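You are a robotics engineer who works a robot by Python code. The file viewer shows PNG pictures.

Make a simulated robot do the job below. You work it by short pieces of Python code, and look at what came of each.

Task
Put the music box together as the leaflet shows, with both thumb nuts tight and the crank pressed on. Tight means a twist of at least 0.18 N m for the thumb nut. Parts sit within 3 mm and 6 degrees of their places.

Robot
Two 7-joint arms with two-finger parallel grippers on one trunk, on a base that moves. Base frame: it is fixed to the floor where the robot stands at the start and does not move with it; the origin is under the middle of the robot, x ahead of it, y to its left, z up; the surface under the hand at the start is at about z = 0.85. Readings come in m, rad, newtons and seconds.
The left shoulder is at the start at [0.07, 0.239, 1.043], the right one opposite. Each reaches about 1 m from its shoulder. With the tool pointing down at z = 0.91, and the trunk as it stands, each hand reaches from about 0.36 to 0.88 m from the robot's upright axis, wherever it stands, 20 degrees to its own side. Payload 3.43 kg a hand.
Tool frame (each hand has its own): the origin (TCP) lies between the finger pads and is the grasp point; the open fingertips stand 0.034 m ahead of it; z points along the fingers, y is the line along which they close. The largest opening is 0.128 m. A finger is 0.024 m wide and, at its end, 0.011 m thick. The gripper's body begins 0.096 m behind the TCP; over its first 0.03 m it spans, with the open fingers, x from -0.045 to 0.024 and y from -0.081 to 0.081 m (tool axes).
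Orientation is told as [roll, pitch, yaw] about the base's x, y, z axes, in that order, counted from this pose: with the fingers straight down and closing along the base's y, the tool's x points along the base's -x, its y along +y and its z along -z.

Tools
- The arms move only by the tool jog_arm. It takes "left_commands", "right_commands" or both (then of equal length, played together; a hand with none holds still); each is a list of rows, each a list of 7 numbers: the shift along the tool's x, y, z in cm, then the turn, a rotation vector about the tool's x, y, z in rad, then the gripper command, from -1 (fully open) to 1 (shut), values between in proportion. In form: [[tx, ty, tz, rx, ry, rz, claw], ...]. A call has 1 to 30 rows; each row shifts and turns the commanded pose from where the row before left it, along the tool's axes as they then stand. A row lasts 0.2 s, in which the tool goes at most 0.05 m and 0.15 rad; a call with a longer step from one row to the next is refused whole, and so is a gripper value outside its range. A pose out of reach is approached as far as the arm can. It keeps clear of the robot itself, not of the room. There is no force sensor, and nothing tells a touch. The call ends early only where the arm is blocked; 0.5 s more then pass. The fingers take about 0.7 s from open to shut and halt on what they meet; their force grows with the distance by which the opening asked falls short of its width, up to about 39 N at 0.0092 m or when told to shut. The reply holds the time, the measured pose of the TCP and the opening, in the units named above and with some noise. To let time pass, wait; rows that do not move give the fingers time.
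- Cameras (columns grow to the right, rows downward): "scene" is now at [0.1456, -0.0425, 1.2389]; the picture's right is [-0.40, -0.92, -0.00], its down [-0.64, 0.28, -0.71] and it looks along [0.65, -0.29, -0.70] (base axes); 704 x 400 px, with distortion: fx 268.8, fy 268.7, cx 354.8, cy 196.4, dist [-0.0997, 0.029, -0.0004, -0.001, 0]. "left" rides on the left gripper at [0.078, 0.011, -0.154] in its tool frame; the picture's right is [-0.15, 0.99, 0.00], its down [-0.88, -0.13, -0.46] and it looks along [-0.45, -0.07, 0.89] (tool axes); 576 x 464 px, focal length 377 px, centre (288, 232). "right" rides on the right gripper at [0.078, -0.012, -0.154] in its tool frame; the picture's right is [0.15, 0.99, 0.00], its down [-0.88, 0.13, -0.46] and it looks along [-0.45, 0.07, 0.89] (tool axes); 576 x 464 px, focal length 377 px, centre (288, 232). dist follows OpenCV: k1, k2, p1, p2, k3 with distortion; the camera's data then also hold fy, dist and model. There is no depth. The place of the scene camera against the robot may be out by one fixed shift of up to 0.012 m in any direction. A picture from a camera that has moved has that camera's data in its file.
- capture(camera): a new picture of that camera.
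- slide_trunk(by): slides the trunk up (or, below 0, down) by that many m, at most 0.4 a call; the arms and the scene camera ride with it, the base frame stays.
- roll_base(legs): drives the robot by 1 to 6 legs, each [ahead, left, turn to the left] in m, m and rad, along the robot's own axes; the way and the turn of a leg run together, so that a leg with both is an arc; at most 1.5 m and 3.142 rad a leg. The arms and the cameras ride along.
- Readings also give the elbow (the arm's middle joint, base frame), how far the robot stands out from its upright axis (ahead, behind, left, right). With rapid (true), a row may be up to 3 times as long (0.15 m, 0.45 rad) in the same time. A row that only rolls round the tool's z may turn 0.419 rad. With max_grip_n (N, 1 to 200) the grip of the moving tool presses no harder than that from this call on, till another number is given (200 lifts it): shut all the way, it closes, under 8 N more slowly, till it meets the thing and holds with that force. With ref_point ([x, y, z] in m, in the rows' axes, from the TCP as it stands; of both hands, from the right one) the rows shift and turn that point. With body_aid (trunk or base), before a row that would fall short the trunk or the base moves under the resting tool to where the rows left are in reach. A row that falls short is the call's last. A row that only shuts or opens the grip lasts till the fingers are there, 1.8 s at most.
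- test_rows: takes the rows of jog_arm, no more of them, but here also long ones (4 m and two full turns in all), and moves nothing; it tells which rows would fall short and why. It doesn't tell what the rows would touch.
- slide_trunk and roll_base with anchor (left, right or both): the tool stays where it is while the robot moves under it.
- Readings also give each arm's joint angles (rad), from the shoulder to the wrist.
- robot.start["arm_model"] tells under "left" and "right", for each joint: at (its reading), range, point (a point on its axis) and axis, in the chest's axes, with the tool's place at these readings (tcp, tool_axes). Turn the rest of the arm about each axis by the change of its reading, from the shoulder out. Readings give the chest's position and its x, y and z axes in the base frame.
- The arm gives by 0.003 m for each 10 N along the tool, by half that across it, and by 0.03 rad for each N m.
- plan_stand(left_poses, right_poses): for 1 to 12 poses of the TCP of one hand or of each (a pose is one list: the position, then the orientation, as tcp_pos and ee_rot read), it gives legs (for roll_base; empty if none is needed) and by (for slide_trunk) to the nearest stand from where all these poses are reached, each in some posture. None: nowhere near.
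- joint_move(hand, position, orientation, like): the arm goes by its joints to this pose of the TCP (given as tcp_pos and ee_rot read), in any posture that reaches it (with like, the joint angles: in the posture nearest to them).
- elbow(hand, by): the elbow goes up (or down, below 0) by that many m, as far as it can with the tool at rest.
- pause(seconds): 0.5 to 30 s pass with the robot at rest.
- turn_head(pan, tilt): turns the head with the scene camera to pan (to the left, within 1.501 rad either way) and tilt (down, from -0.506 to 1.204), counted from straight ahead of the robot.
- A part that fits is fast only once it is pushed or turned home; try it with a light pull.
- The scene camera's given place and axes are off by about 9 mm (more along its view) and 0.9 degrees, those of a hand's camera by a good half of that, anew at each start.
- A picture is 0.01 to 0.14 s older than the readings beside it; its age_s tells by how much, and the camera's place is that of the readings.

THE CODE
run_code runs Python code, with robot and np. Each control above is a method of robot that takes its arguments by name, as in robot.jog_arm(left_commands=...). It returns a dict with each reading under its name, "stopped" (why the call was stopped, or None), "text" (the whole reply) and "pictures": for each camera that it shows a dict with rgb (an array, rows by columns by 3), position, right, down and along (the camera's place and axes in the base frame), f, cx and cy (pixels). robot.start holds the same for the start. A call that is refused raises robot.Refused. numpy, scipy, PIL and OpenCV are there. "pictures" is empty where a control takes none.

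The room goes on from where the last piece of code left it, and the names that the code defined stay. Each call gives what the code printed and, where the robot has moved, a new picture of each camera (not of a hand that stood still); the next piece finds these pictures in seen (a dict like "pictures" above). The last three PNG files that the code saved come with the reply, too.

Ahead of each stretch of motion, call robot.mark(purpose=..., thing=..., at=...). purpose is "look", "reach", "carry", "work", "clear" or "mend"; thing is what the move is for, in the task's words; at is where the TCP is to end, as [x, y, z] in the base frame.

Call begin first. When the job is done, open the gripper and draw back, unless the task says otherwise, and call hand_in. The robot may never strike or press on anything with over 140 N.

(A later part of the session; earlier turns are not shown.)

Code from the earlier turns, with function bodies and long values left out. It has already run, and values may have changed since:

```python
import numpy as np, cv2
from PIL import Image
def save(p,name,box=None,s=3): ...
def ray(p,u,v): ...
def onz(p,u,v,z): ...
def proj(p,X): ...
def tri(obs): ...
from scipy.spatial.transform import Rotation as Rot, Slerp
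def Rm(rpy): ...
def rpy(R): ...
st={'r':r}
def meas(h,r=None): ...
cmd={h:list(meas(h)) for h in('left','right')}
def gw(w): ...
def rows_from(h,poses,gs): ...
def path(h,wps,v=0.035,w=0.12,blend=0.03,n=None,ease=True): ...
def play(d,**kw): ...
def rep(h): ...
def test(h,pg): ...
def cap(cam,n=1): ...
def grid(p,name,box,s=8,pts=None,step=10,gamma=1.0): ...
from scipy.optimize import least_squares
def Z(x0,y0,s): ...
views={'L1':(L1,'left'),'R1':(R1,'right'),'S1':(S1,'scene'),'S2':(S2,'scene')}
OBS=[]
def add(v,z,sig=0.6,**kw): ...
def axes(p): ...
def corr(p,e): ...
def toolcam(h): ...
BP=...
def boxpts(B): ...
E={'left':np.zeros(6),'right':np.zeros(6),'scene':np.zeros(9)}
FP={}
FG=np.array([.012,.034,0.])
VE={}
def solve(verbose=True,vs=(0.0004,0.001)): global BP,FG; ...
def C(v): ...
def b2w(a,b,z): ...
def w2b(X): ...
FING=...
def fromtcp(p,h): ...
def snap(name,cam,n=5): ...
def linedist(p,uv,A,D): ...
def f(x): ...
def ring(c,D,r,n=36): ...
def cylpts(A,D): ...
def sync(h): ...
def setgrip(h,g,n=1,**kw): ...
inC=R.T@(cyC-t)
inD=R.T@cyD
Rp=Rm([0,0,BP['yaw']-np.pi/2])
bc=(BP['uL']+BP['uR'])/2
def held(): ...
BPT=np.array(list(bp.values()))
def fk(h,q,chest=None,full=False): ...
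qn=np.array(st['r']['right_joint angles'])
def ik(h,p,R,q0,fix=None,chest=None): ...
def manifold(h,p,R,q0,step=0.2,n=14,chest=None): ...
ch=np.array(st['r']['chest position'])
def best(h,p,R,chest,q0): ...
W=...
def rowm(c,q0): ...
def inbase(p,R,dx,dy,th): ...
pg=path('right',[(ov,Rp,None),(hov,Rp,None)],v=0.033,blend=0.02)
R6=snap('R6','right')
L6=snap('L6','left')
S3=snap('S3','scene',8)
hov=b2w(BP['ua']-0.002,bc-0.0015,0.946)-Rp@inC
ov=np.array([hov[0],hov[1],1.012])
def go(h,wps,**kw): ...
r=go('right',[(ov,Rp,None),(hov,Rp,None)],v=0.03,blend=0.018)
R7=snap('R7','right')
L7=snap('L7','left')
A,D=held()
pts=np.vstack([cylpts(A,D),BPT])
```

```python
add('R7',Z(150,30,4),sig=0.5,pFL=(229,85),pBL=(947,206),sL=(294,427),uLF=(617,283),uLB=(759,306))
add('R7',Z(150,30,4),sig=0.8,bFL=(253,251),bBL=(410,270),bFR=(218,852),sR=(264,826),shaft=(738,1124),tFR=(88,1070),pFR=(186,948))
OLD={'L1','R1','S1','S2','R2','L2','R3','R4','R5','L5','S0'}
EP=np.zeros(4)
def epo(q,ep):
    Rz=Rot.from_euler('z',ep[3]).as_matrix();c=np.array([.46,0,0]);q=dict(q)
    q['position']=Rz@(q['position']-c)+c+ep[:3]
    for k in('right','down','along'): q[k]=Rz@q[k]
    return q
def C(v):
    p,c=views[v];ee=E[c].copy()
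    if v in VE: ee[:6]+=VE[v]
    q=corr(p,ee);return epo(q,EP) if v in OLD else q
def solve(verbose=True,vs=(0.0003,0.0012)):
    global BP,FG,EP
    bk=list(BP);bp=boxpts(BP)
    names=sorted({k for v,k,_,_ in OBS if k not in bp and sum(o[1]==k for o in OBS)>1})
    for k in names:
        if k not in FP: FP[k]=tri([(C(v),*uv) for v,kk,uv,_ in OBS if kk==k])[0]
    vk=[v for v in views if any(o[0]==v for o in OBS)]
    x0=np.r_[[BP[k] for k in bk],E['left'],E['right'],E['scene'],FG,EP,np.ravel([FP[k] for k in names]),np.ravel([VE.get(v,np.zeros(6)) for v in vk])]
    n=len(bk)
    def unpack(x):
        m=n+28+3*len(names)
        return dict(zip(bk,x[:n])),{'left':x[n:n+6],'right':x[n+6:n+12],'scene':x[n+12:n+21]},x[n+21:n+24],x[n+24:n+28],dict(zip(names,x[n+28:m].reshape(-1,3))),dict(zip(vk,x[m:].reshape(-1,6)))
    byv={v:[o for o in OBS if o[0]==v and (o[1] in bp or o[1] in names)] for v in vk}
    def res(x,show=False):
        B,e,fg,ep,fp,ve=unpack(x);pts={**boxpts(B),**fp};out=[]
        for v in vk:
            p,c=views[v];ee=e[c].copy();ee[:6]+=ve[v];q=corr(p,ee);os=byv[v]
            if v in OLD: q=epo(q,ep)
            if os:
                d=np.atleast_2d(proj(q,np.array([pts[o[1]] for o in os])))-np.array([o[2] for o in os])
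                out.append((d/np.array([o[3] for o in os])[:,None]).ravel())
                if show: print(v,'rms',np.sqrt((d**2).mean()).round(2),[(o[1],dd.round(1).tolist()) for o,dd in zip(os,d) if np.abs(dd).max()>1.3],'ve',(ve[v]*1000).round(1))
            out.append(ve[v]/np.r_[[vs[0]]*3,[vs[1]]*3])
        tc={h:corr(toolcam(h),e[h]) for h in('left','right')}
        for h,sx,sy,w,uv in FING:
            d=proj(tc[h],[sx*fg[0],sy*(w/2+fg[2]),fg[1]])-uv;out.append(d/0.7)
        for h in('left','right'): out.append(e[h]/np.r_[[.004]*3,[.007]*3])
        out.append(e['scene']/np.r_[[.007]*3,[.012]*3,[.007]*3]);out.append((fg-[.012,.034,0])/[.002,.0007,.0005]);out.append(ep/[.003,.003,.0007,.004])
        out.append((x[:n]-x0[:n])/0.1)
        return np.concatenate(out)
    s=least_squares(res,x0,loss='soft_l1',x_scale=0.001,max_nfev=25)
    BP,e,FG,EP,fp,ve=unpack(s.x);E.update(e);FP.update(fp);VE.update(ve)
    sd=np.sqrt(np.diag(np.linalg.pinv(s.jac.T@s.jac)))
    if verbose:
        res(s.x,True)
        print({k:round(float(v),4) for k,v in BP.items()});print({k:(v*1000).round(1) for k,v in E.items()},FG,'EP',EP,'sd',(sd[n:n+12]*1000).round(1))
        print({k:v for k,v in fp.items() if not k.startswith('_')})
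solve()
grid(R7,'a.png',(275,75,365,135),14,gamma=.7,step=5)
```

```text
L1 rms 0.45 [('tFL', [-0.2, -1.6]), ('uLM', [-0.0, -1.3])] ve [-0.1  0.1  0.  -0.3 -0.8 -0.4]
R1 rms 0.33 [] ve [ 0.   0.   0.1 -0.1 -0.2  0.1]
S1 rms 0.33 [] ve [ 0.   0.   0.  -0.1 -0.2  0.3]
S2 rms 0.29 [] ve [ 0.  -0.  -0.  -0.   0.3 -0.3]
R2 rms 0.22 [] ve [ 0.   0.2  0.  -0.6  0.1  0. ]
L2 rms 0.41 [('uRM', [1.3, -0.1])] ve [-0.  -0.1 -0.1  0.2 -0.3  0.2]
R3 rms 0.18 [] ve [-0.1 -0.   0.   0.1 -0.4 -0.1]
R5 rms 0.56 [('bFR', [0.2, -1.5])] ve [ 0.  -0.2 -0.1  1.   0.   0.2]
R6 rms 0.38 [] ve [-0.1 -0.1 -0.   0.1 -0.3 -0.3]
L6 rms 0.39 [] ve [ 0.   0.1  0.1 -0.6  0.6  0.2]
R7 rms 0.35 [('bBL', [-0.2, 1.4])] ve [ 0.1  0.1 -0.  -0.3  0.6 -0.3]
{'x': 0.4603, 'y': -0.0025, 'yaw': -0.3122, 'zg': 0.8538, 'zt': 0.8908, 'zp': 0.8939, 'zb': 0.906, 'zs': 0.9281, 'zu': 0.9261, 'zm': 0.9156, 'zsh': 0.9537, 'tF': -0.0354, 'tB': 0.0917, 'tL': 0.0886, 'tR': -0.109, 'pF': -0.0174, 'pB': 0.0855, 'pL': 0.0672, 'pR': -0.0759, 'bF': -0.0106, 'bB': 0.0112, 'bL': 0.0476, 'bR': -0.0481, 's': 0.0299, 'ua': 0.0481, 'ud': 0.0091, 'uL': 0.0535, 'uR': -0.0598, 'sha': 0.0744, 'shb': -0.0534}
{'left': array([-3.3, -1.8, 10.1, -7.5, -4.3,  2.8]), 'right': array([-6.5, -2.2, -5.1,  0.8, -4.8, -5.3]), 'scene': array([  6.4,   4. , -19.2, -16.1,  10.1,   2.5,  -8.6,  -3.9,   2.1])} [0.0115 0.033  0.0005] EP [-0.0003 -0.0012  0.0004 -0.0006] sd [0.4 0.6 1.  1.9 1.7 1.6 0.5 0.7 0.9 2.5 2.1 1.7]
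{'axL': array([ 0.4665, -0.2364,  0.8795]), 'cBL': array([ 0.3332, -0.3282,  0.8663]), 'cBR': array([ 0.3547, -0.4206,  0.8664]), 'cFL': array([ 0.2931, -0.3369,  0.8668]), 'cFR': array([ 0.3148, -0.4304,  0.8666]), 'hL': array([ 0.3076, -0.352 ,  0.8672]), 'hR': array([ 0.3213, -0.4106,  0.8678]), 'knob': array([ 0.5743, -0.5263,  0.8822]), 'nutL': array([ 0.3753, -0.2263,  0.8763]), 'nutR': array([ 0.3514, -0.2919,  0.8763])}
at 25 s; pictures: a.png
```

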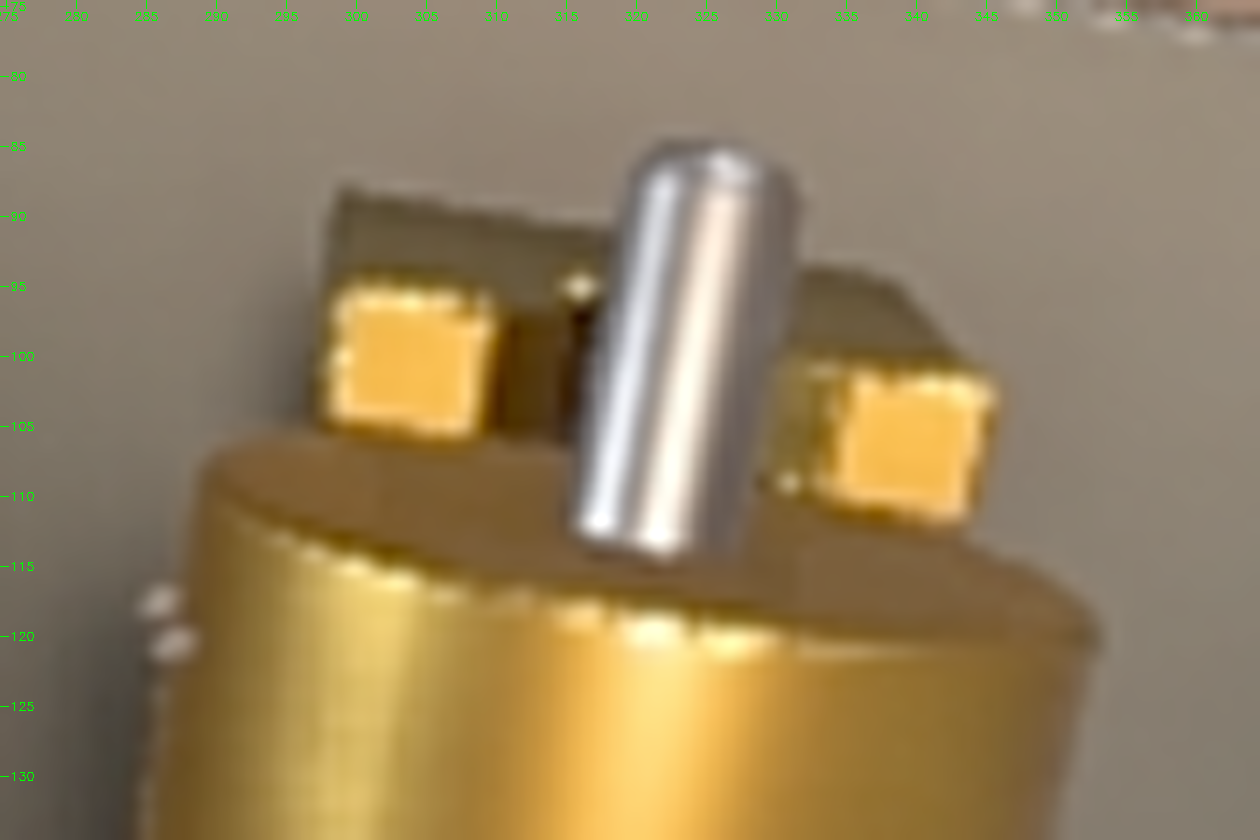

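```python
views['L7']=(fromtcp(L7,'left'),'left');VE['L7']=VE['L6']
zz=Z(275,75,14);zl=Z(165,50,6)
c7=C('R7');l7=corr(views['L6'][0],E['left']+VE['L6'])
X,e=tri([(c7,*zz(712,160)),(l7,*zl(178,588))]);print('tip',w2b(X),e)
X,e=tri([(c7,*zz(655,545)),(l7,*zl(247,537))]);print('face',w2b(X),e);zc=X[2]
print('top rim',w2b(onz(c7,*zz(660,634),zc+.0152)),'bottom rim',w2b(onz(c7,*zz(420,438),zc-.013)))
print('post inner',w2b(onz(c7,*zz(400,433),BP['zu'])),w2b(onz(c7,*zz(900,520),BP['zu'])),'outer',w2b(onz(c7,*zz(412,285),BP['zu'])))
X,e=tri([(c7,*Z(150,30,4)(567,1087)),(l7,*zl(705,135))]);print('body top at gear',w2b(X),e)
t,R=meas('right');print(w2b(t),w2b(t+R@inC),w2b(t+R@(inC+inD*.06)),w2b(t+R@(inC-inD*.06)))
print(cmd['right'][0],t)
```

```text
tip [0.0466 0.0635 0.9439] [array([-0.1,  0.1]), array([-0.,  0.])]
face [0.0469 0.0511 0.9439] [array([-0.5,  0.5]), array([-0.4,  0.2])]
top rim [0.0462 0.0511 0.9591] bottom rim [0.0394 0.0518 0.9309]
post inner [0.0389 0.0511 0.9261] [0.0575 0.0509 0.9261] outer [0.0385 0.0562 0.9261]
body top at gear [ 0.0479 -0.054   0.9519] [array([-2.4,  2.3]), array([-1.7,  1.5])]
[ 0.0466 -0.0015  0.9687] [ 0.0463 -0.0021  0.944 ] [ 0.0459 -0.0621  0.9436] [0.0467 0.0579 0.9445]
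[ 0.5036 -0.0195  0.9707] [ 0.5042 -0.0183  0.9687]
at 25 s; pictures: none, as the robot has not moved
```

```python
def nudge(h,db,dR=None,n=2,g=None,**kw):
    """shift the command by db (box axes, m), optional base-frame rotvec"""
    p,R=cmd[h];d=b2w(*db)-b2w(0,0,0);Q=R if dR is None else Rot.from_rotvec(dR).as_matrix()@R
    return play({h:path(h,[(p+d,Q,g)],n=n,ease=n>=4)},**kw)
def toward(h,tb,Rt=None,n=2,gain=1.0,**kw):
    t,R=meas(h);dR=None if Rt is None else Rot.from_matrix(Rt@R.T).as_rotvec()*gain
    r=nudge(h,(np.array(tb)-w2b(t))*gain,dR,n,**kw);print('   box frame',w2b(meas(h)[0]),'want',np.array(tb));return r
tb=np.array([0.0466+0.0016,-0.0015-0.0014,0.9687])
robot.mark(purpose="carry", thing="cylinder", at=b2w(tb[0],tb[1],0.9432).tolist())
r=toward('right',tb+[-.0008,0,-0.002],n=1)
t=w2b(meas('right')[0])
if abs(t[1]-tb[1])<0.0007:
    r=toward('right',tb+[-.0003,0,-0.012],n=2)
R8=snap('R8','right');L8=snap('L8','left')
grid(R8,'a.png',(275,75,365,135),12,gamma=.7,step=5)
grid(L8,'b.png',(165,50,365,230),6,gamma=.7)
```

```text
right t 25.6 pos [ 0.5045 -0.0189  0.9674] rpy [-0.004  0.002 -1.884] w 0.0317 err mm [ 0.6  2.1 -1.3] rot err [ 0.0031  0.0032 -0.0016] q [-0.941, 2.405, 1.143, 1.881, -1.131, 1.457, -0.143]
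   box frame [ 0.0471 -0.002   0.9674] want [ 0.0474 -0.0029  0.9667]
at 26 s; pictures: scene, a.png, b.png
```

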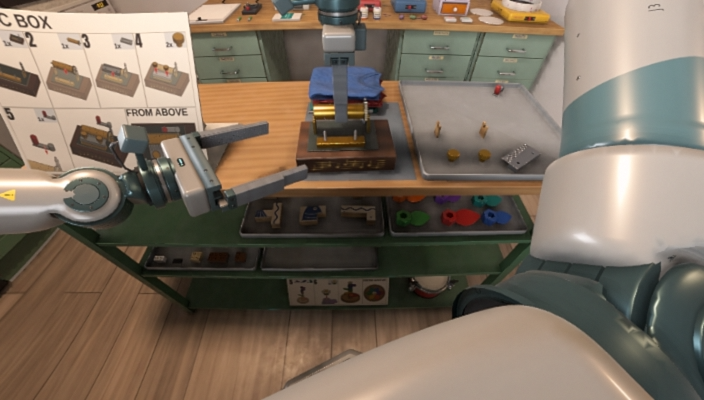

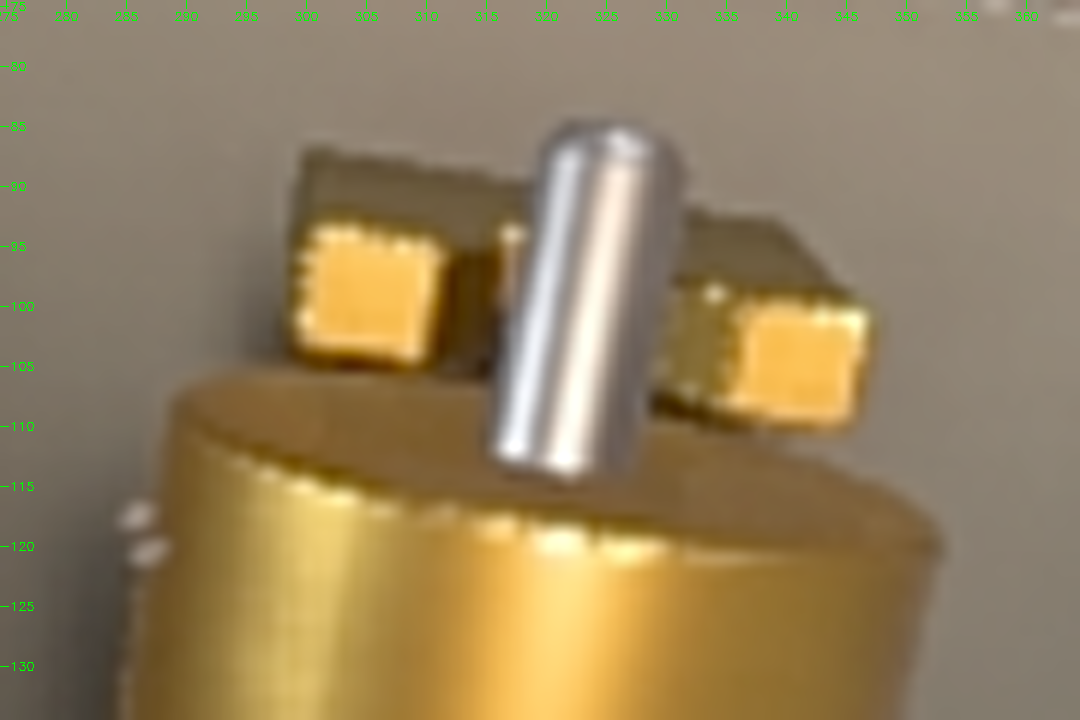

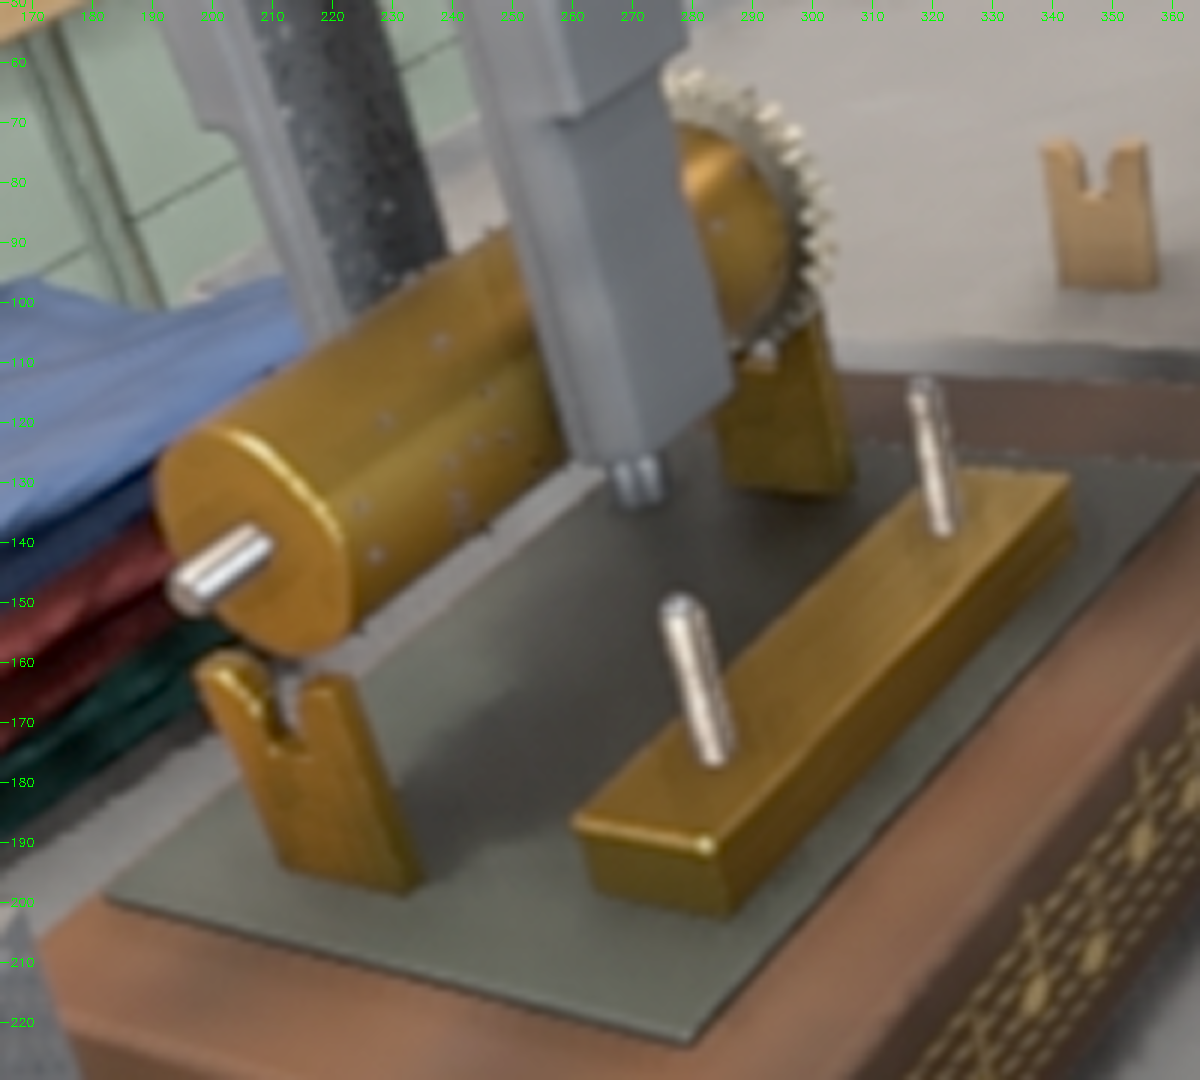

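```python
bp=boxpts(BP)
def offs(v,z,**kw):
    c=C(v);d=[]
    for k,xy in kw.items():
        X=onz(c,*z(*xy),bp[k][2]);d.append(w2b(X)-w2b(bp[k]))
    print(v,'seen - model (mm)',(np.array(d)[:,:2]*1000).round(1).tolist());return np.mean(d,0)
zz=Z(275,75,12)
d=offs('R8',zz,uLF=(365,292),uLB=(798,362))
c8=C('R8')
print('face',w2b(onz(c8,*Z(275,75,14)(655,545),0.9427))-d,'tip',w2b(onz(c8,*Z(275,75,14)(712,160),0.9427))-d)
```

```text
R8 seen - model (mm) [[0.5, 0.7], [0.8, 0.7]]
face [0.0467 0.0503 0.9427] tip [0.0462 0.0625 0.9427]
at 26 s; pictures: none, as the robot has not moved
```

```python
r=nudge('right',[0.0012,-0.0005,-0.013],n=3);print(w2b(meas('right')[0]))
R9=snap('R9','right');L9=snap('L9','left')
grid(R9,'a.png',(275,75,365,135),12,gamma=.7,step=5)
grid(L9,'b.png',(165,50,365,230),6,gamma=.7)
```

```text
right t 26.7 pos [ 0.5058 -0.0225  0.9546] rpy [-0.004  0.002 -1.884] w 0.0317 err mm [ 0.9 -0.6 -1.1] rot err [ 0.0031  0.0032 -0.0016] q [-0.967, 2.395, 1.145, 1.895, -1.159, 1.443, -0.134]
[ 0.0494 -0.005   0.9546]
at 27 s; pictures: scene, right, a.png, b.png
```

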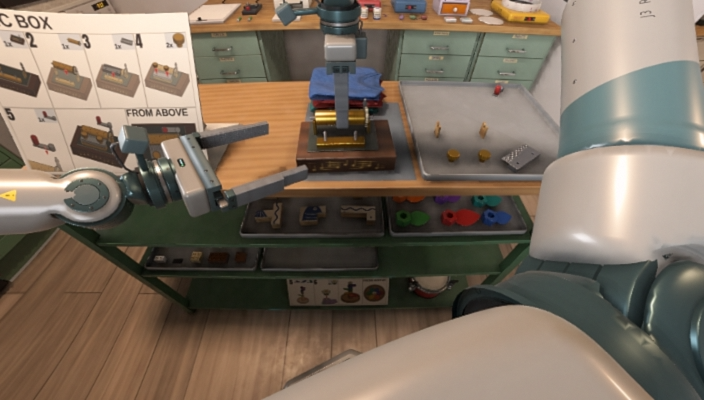

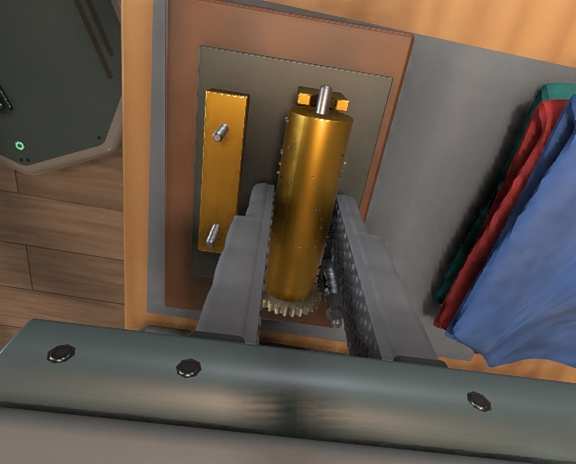

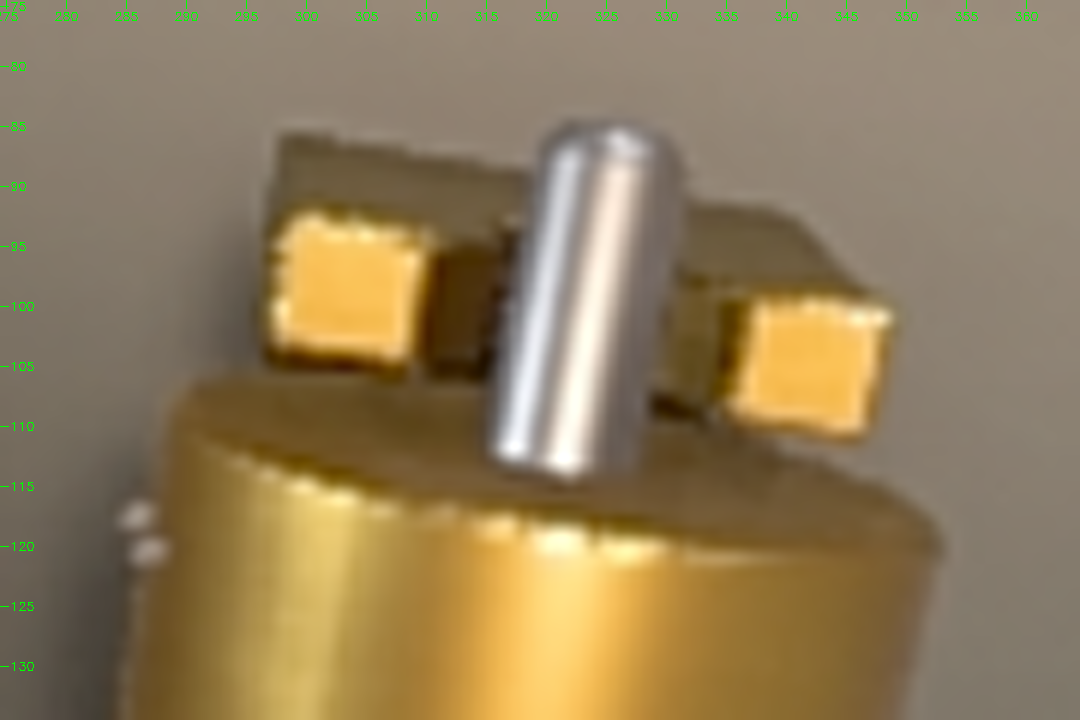

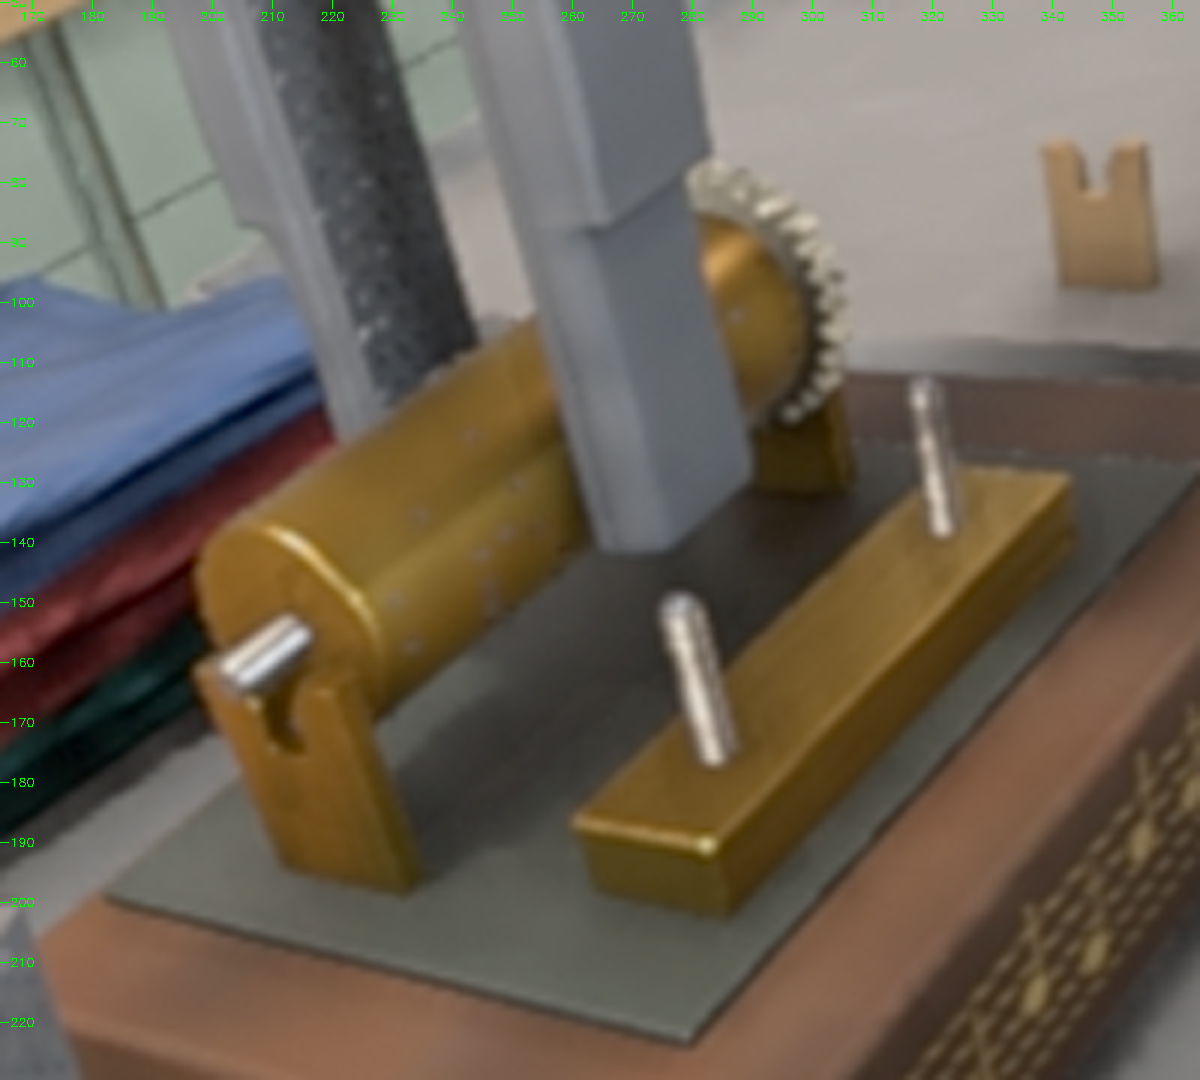

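```python
d=offs('R9',zz,uLF=(346,288),uLB=(808,366))
c9=C('R9')
print('face',w2b(onz(c9,*Z(275,75,14)(655,545),0.930))-d,'tip',w2b(onz(c9,*Z(275,75,14)(712,160),0.930))-d)
raw=cap('right',1);print('picture place - tcp place (box axes)',(w2b(raw['position'])-w2b(R9['position']))*1000,(Rot.from_matrix(axes(raw)@axes(R9).T).as_rotvec()*1000).round(1))
X,e=tri([(c9,*Z(275,75,14)(712,160)),(l7,*zl(232,674))]);print(w2b(X),e)
```

```text
R9 seen - model (mm) [[1.5, -0.7], [1.7, -0.8]]
face [0.0481 0.0488 0.93  ] tip [0.0476 0.0609 0.93  ]
picture place - tcp place (box axes) [-1.2653 -0.5824  0.0995] [ 1.3 -1.6 -1.1]
[0.0489 0.0597 0.9294] [array([-0.8,  0.8]), array([-0.6,  0.2])]
at 27 s; pictures: none, as the robot has not moved
```

```python
r=nudge('right',[0.0,0.0008,-0.012],n=3);print(w2b(meas('right')[0]))
R10=snap('R10','right');L10=snap('L10','left')
grid(R10,'a.png',(275,75,365,135),12,gamma=.7,step=5)
grid(L10,'b.png',(165,50,365,230),6,gamma=.7)
```

```text
right t 27.8 pos [ 0.5043 -0.0201  0.9457] rpy [-0.001  0.    -1.882] w 0.0317 err mm [-0.8  1.   2. ] rot err [0.0003 0.001  0.0004] q [-0.977, 2.396, 1.134, 1.906, -1.173, 1.426, -0.127]
[ 0.0473 -0.0032  0.9457]
at 28 s; pictures: scene, right, a.png, b.png
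```

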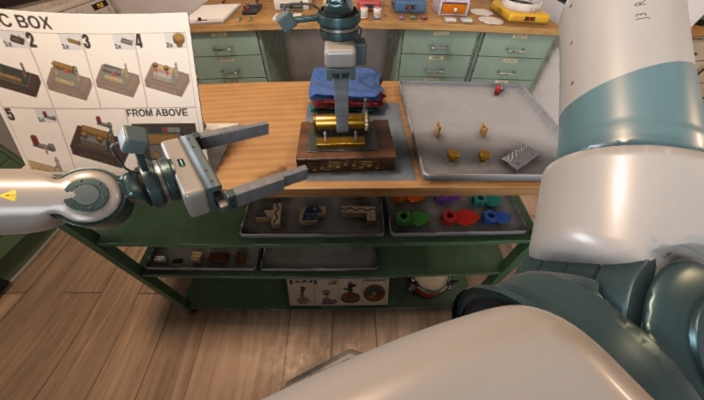

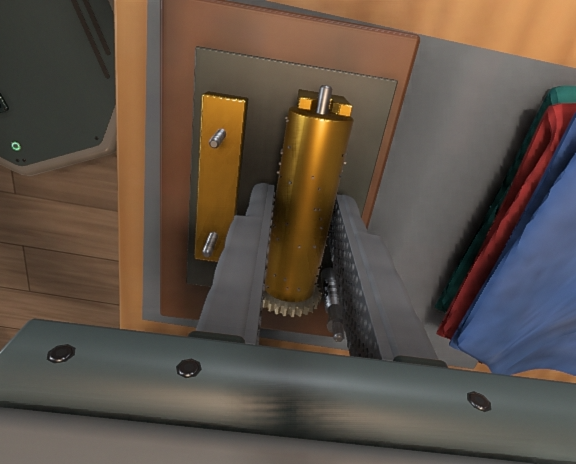

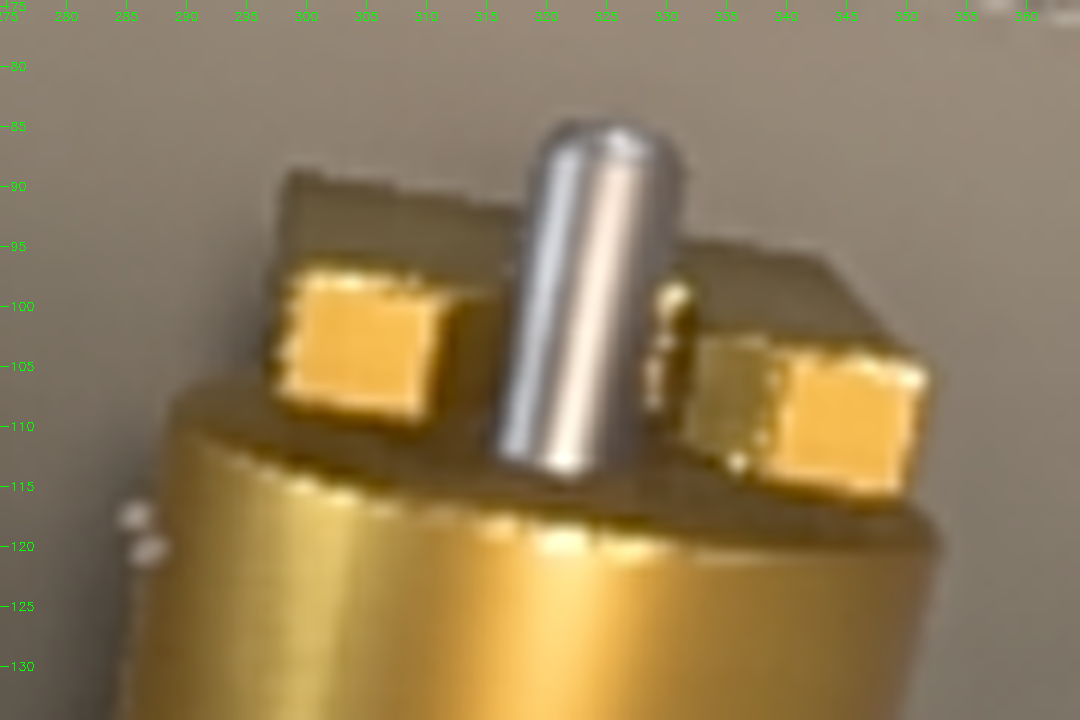

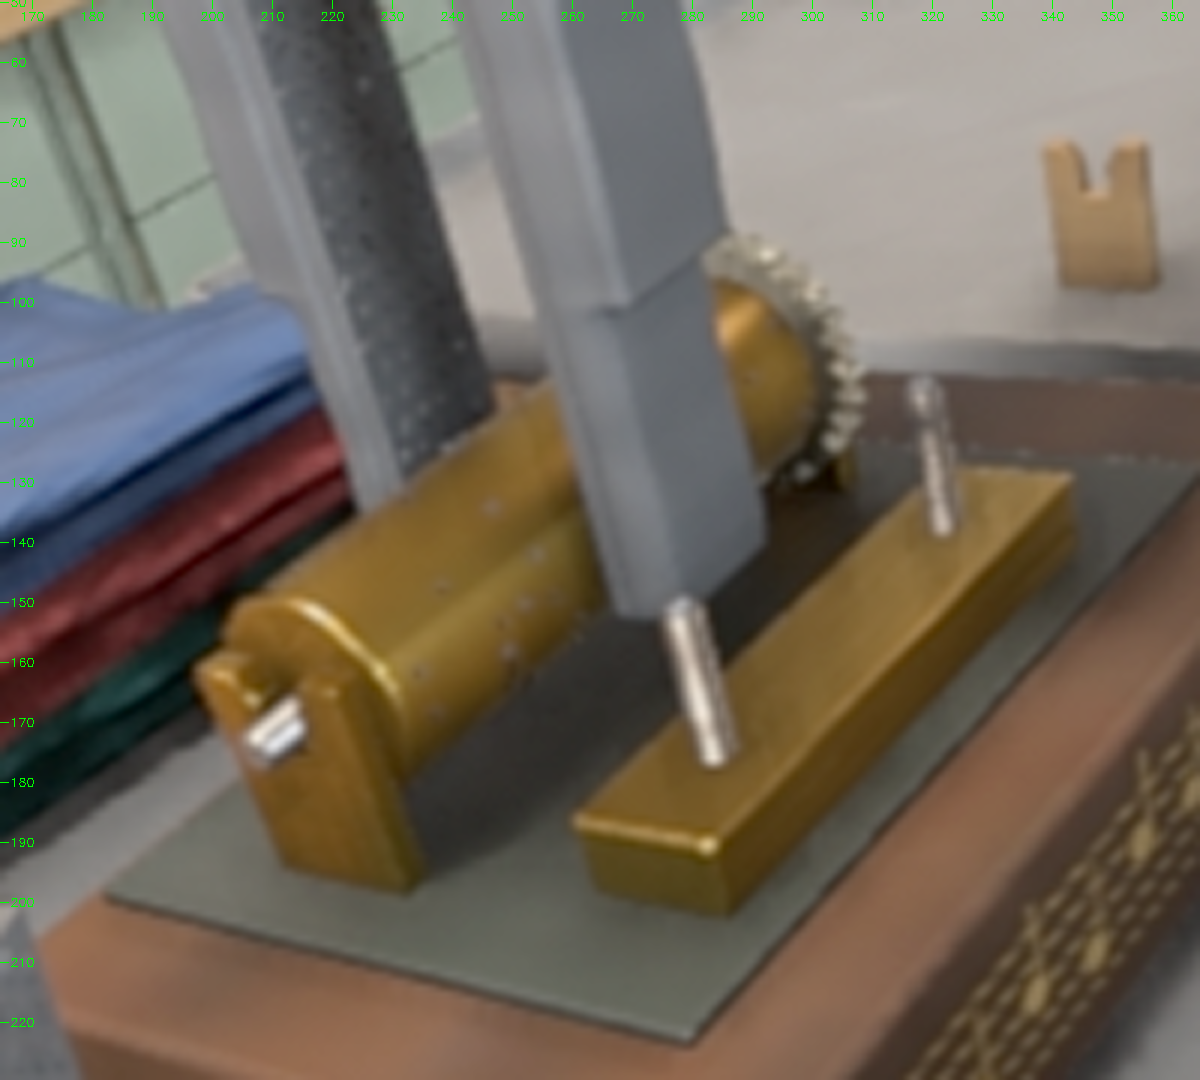

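```python
d=offs('R10',zz,uLF=(362,345),uLB=(847,420))
def tipz(uv):
    o,dd=ray(l7,*zl(*uv));ts=np.linspace(.2,.45,2501);Wb=np.array([w2b(o+t*dd) for t in ts]);return Wb[np.argmin(abs(Wb[:,0]-0.0478))]
print(tipz((178,588)),tipz((232,674)),tipz((259,747)))
robot.mark(purpose="work", thing="cylinder", at=(meas('right')[0]-[0,0,.001]).tolist())
r=nudge('right',[0.0003,0.0,-0.003],n=2)
L11=snap('L11','left');R11=snap('R11','right')
Image.fromarray(np.hstack([cv2.resize((255*(p['rgb'][80:205,190:315]/255.)**.7).astype(np.uint8),None,fx=6,fy=6,interpolation=cv2.INTER_CUBIC) for p in(L10,L11)])).save('a.png')
```

```text
R10 seen - model (mm) [[-0.3, 0.3], [0.0, 0.4]]
[0.0478 0.0626 0.9433] [0.0478 0.0599 0.9299] [0.0478 0.0603 0.9195]
right t 28.3 pos [ 0.5043 -0.02    0.9453] rpy [ 0.    -0.002 -1.882] w 0.0317 err mm [-1.1  1.2  4.6] rot err [-0.0019  0.0006  0.0004] q [-0.977, 2.398, 1.133, 1.904, -1.173, 1.426, -0.129]
at 28 s; pictures: scene, a.png
```

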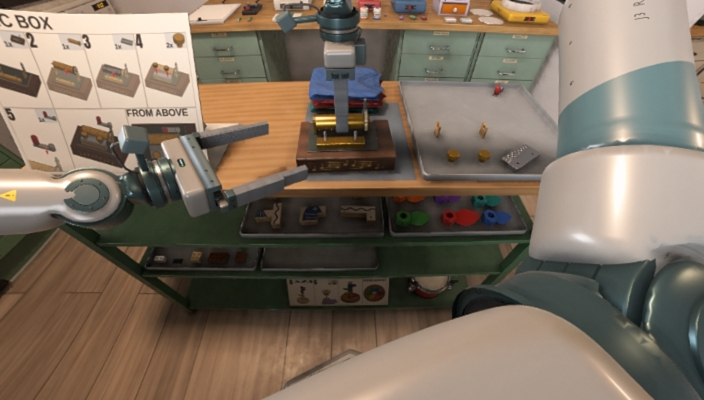

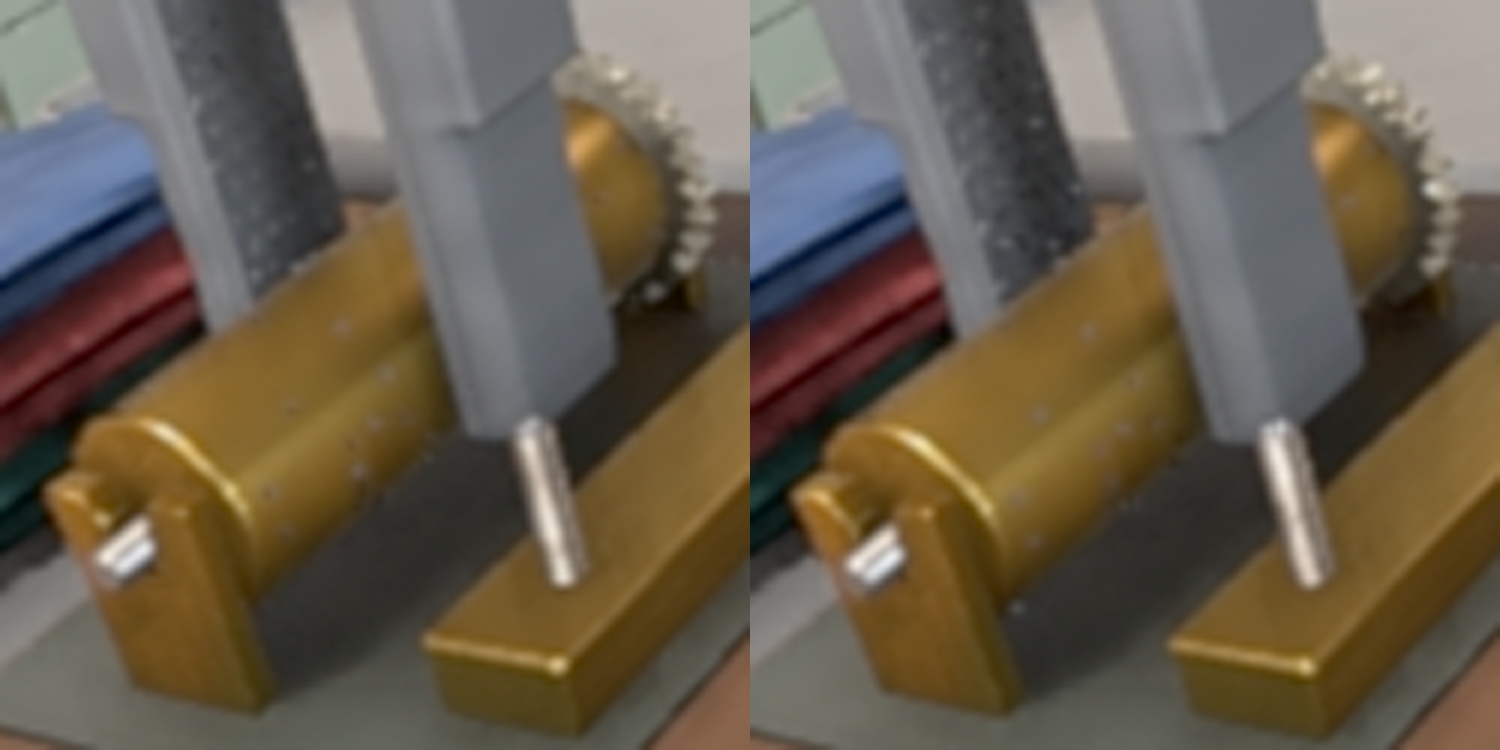

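```python
hc=(FP['hL']+FP['hR'])/2;dv=FP['cFL']-FP['cFR']+FP['cBL']-FP['cBR'];cyaw=np.arctan2(-dv[0],dv[1]);print(hc,cyaw)
p0=meas('right')[0]
robot.mark(purpose="clear", thing="cylinder", at=[p0[0],p0[1],p0[2]])
r=play({'right':([(cmd['right'][0]+[0,0,.002],cmd['right'][1]),(cmd['right'][0]+[0,0,.003],cmd['right'][1])],[gw(.046)]*2)})
sync('right');p0=cmd['right'][0]
ph=np.array([hc[0],hc[1],0.935]);Rcomb=Rm([0,0,cyaw])
robot.mark(purpose="reach", thing="comb", at=ph.tolist())
wps=[(np.array([p0[0],p0[1],1.015]),None,gw(.046)),(np.array([.43,-.17,1.015]),Rm([0,0,-1.1]),gw(.08)),(np.array([ph[0],ph[1],0.975]),Rm([0,0,cyaw-.15]),gw(.116)),(ph,Rcomb,None)]
r=go('right',wps,v=0.04,w=0.13,blend=0.025)
```

```text
[ 0.3144 -0.3813  0.8675] 0.2286437873278158
right t 29.0 pos [ 0.5052 -0.0187  0.9428] rpy [-0.002 -0.002 -1.882] w 0.0456 err mm [-0.2  2.5 -0.9] rot err [-0.0013  0.0025  0.0004] q [-0.979, 2.402, 1.131, 1.902, -1.173, 1.424, -0.127]
right t 36.4 pos [ 0.3153 -0.3818  0.9347] rpy [0.003 0.    0.231] w 0.1155 err mm [ 0.9 -0.5 -0.3] rot err [0.0029 0.0007 0.0024] q [0.684, 1.958, -0.579, 2.098, -1.243, 1.538, -2.985]
at 36 s; pictures: scene, right
```

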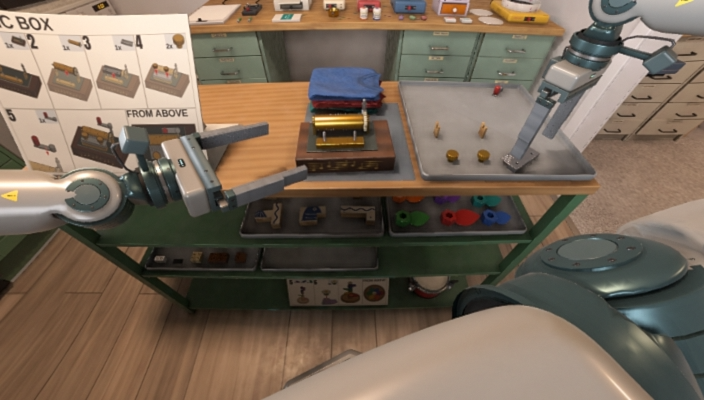

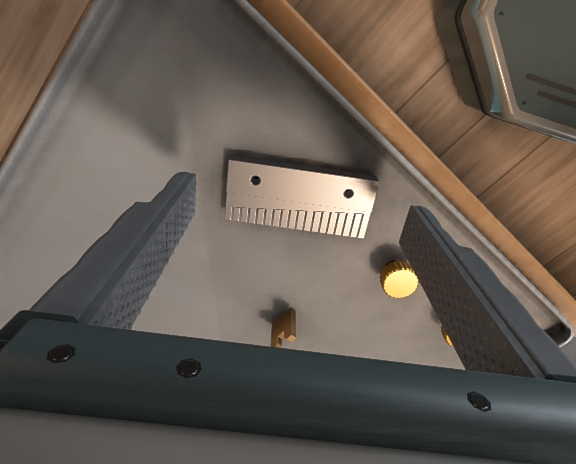

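```python
print(r['text'])
R12=snap('R12','right');L12=snap('L12','left')
raw=cap('right',1);print('picture place - tcp place',(raw['position']-R12['position'])*1000)
cp=np.array([FP[k] for k in('hL','hR','cFL','cFR','cBL','cBR','nutR')])
grid(R12,'a.png',(210,140,430,310),6,pts=proj(C('R12'),cp),gamma=.8)
grid(L12,'b.png',(165,50,365,230),6,gamma=.7)
grid(L12,'c.png',(395,0,535,105),8,gamma=.7,pts=proj(l7,cp))
```

```text
clock: 36.4
left_tcp_pos: [0.4206, 0.1399, 0.9494]
left_ee_rot: [-0.305, 1.357, 1.566]
left_grip_width: 0.128
left_joint angles: [1.857, 0.635, -2.073, 2.309, -0.654, -0.319, -0.953]
left_elbow: [0.3001, 0.6687, 1.1299]
right_tcp_pos: [0.3153, -0.3818, 0.9347]
right_ee_rot: [0.003, 0.0, 0.231]
right_grip_width: 0.1155
right_joint angles: [0.684, 1.958, -0.579, 2.098, -1.243, 1.538, -2.985]
right_elbow: [-0.0103, -0.4803, 1.1736]
right joints allow a turn about the tool's z of: [6.283, 0.0]
trunk travel left (down, up): [-0.522, 0.418]
robot x, y, heading: [-0.0723, 0.1633, 0.096]
stands out: [0.57, 0.299, 0.551, 0.722]
chest position: [-0.0689, 0.1594, 1.0431]
chest axes: [[0.9954, 0.0959, -0.0025], [-0.0959, 0.9954, 0.0013], [0.0027, -0.0011, 1.0]]
head pan, tilt: [-0.452, 0.85]
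picture place - tcp place [ 2.0895 -0.7976 -0.3648]
at 36 s; pictures: a.png, b.png, c.png
```

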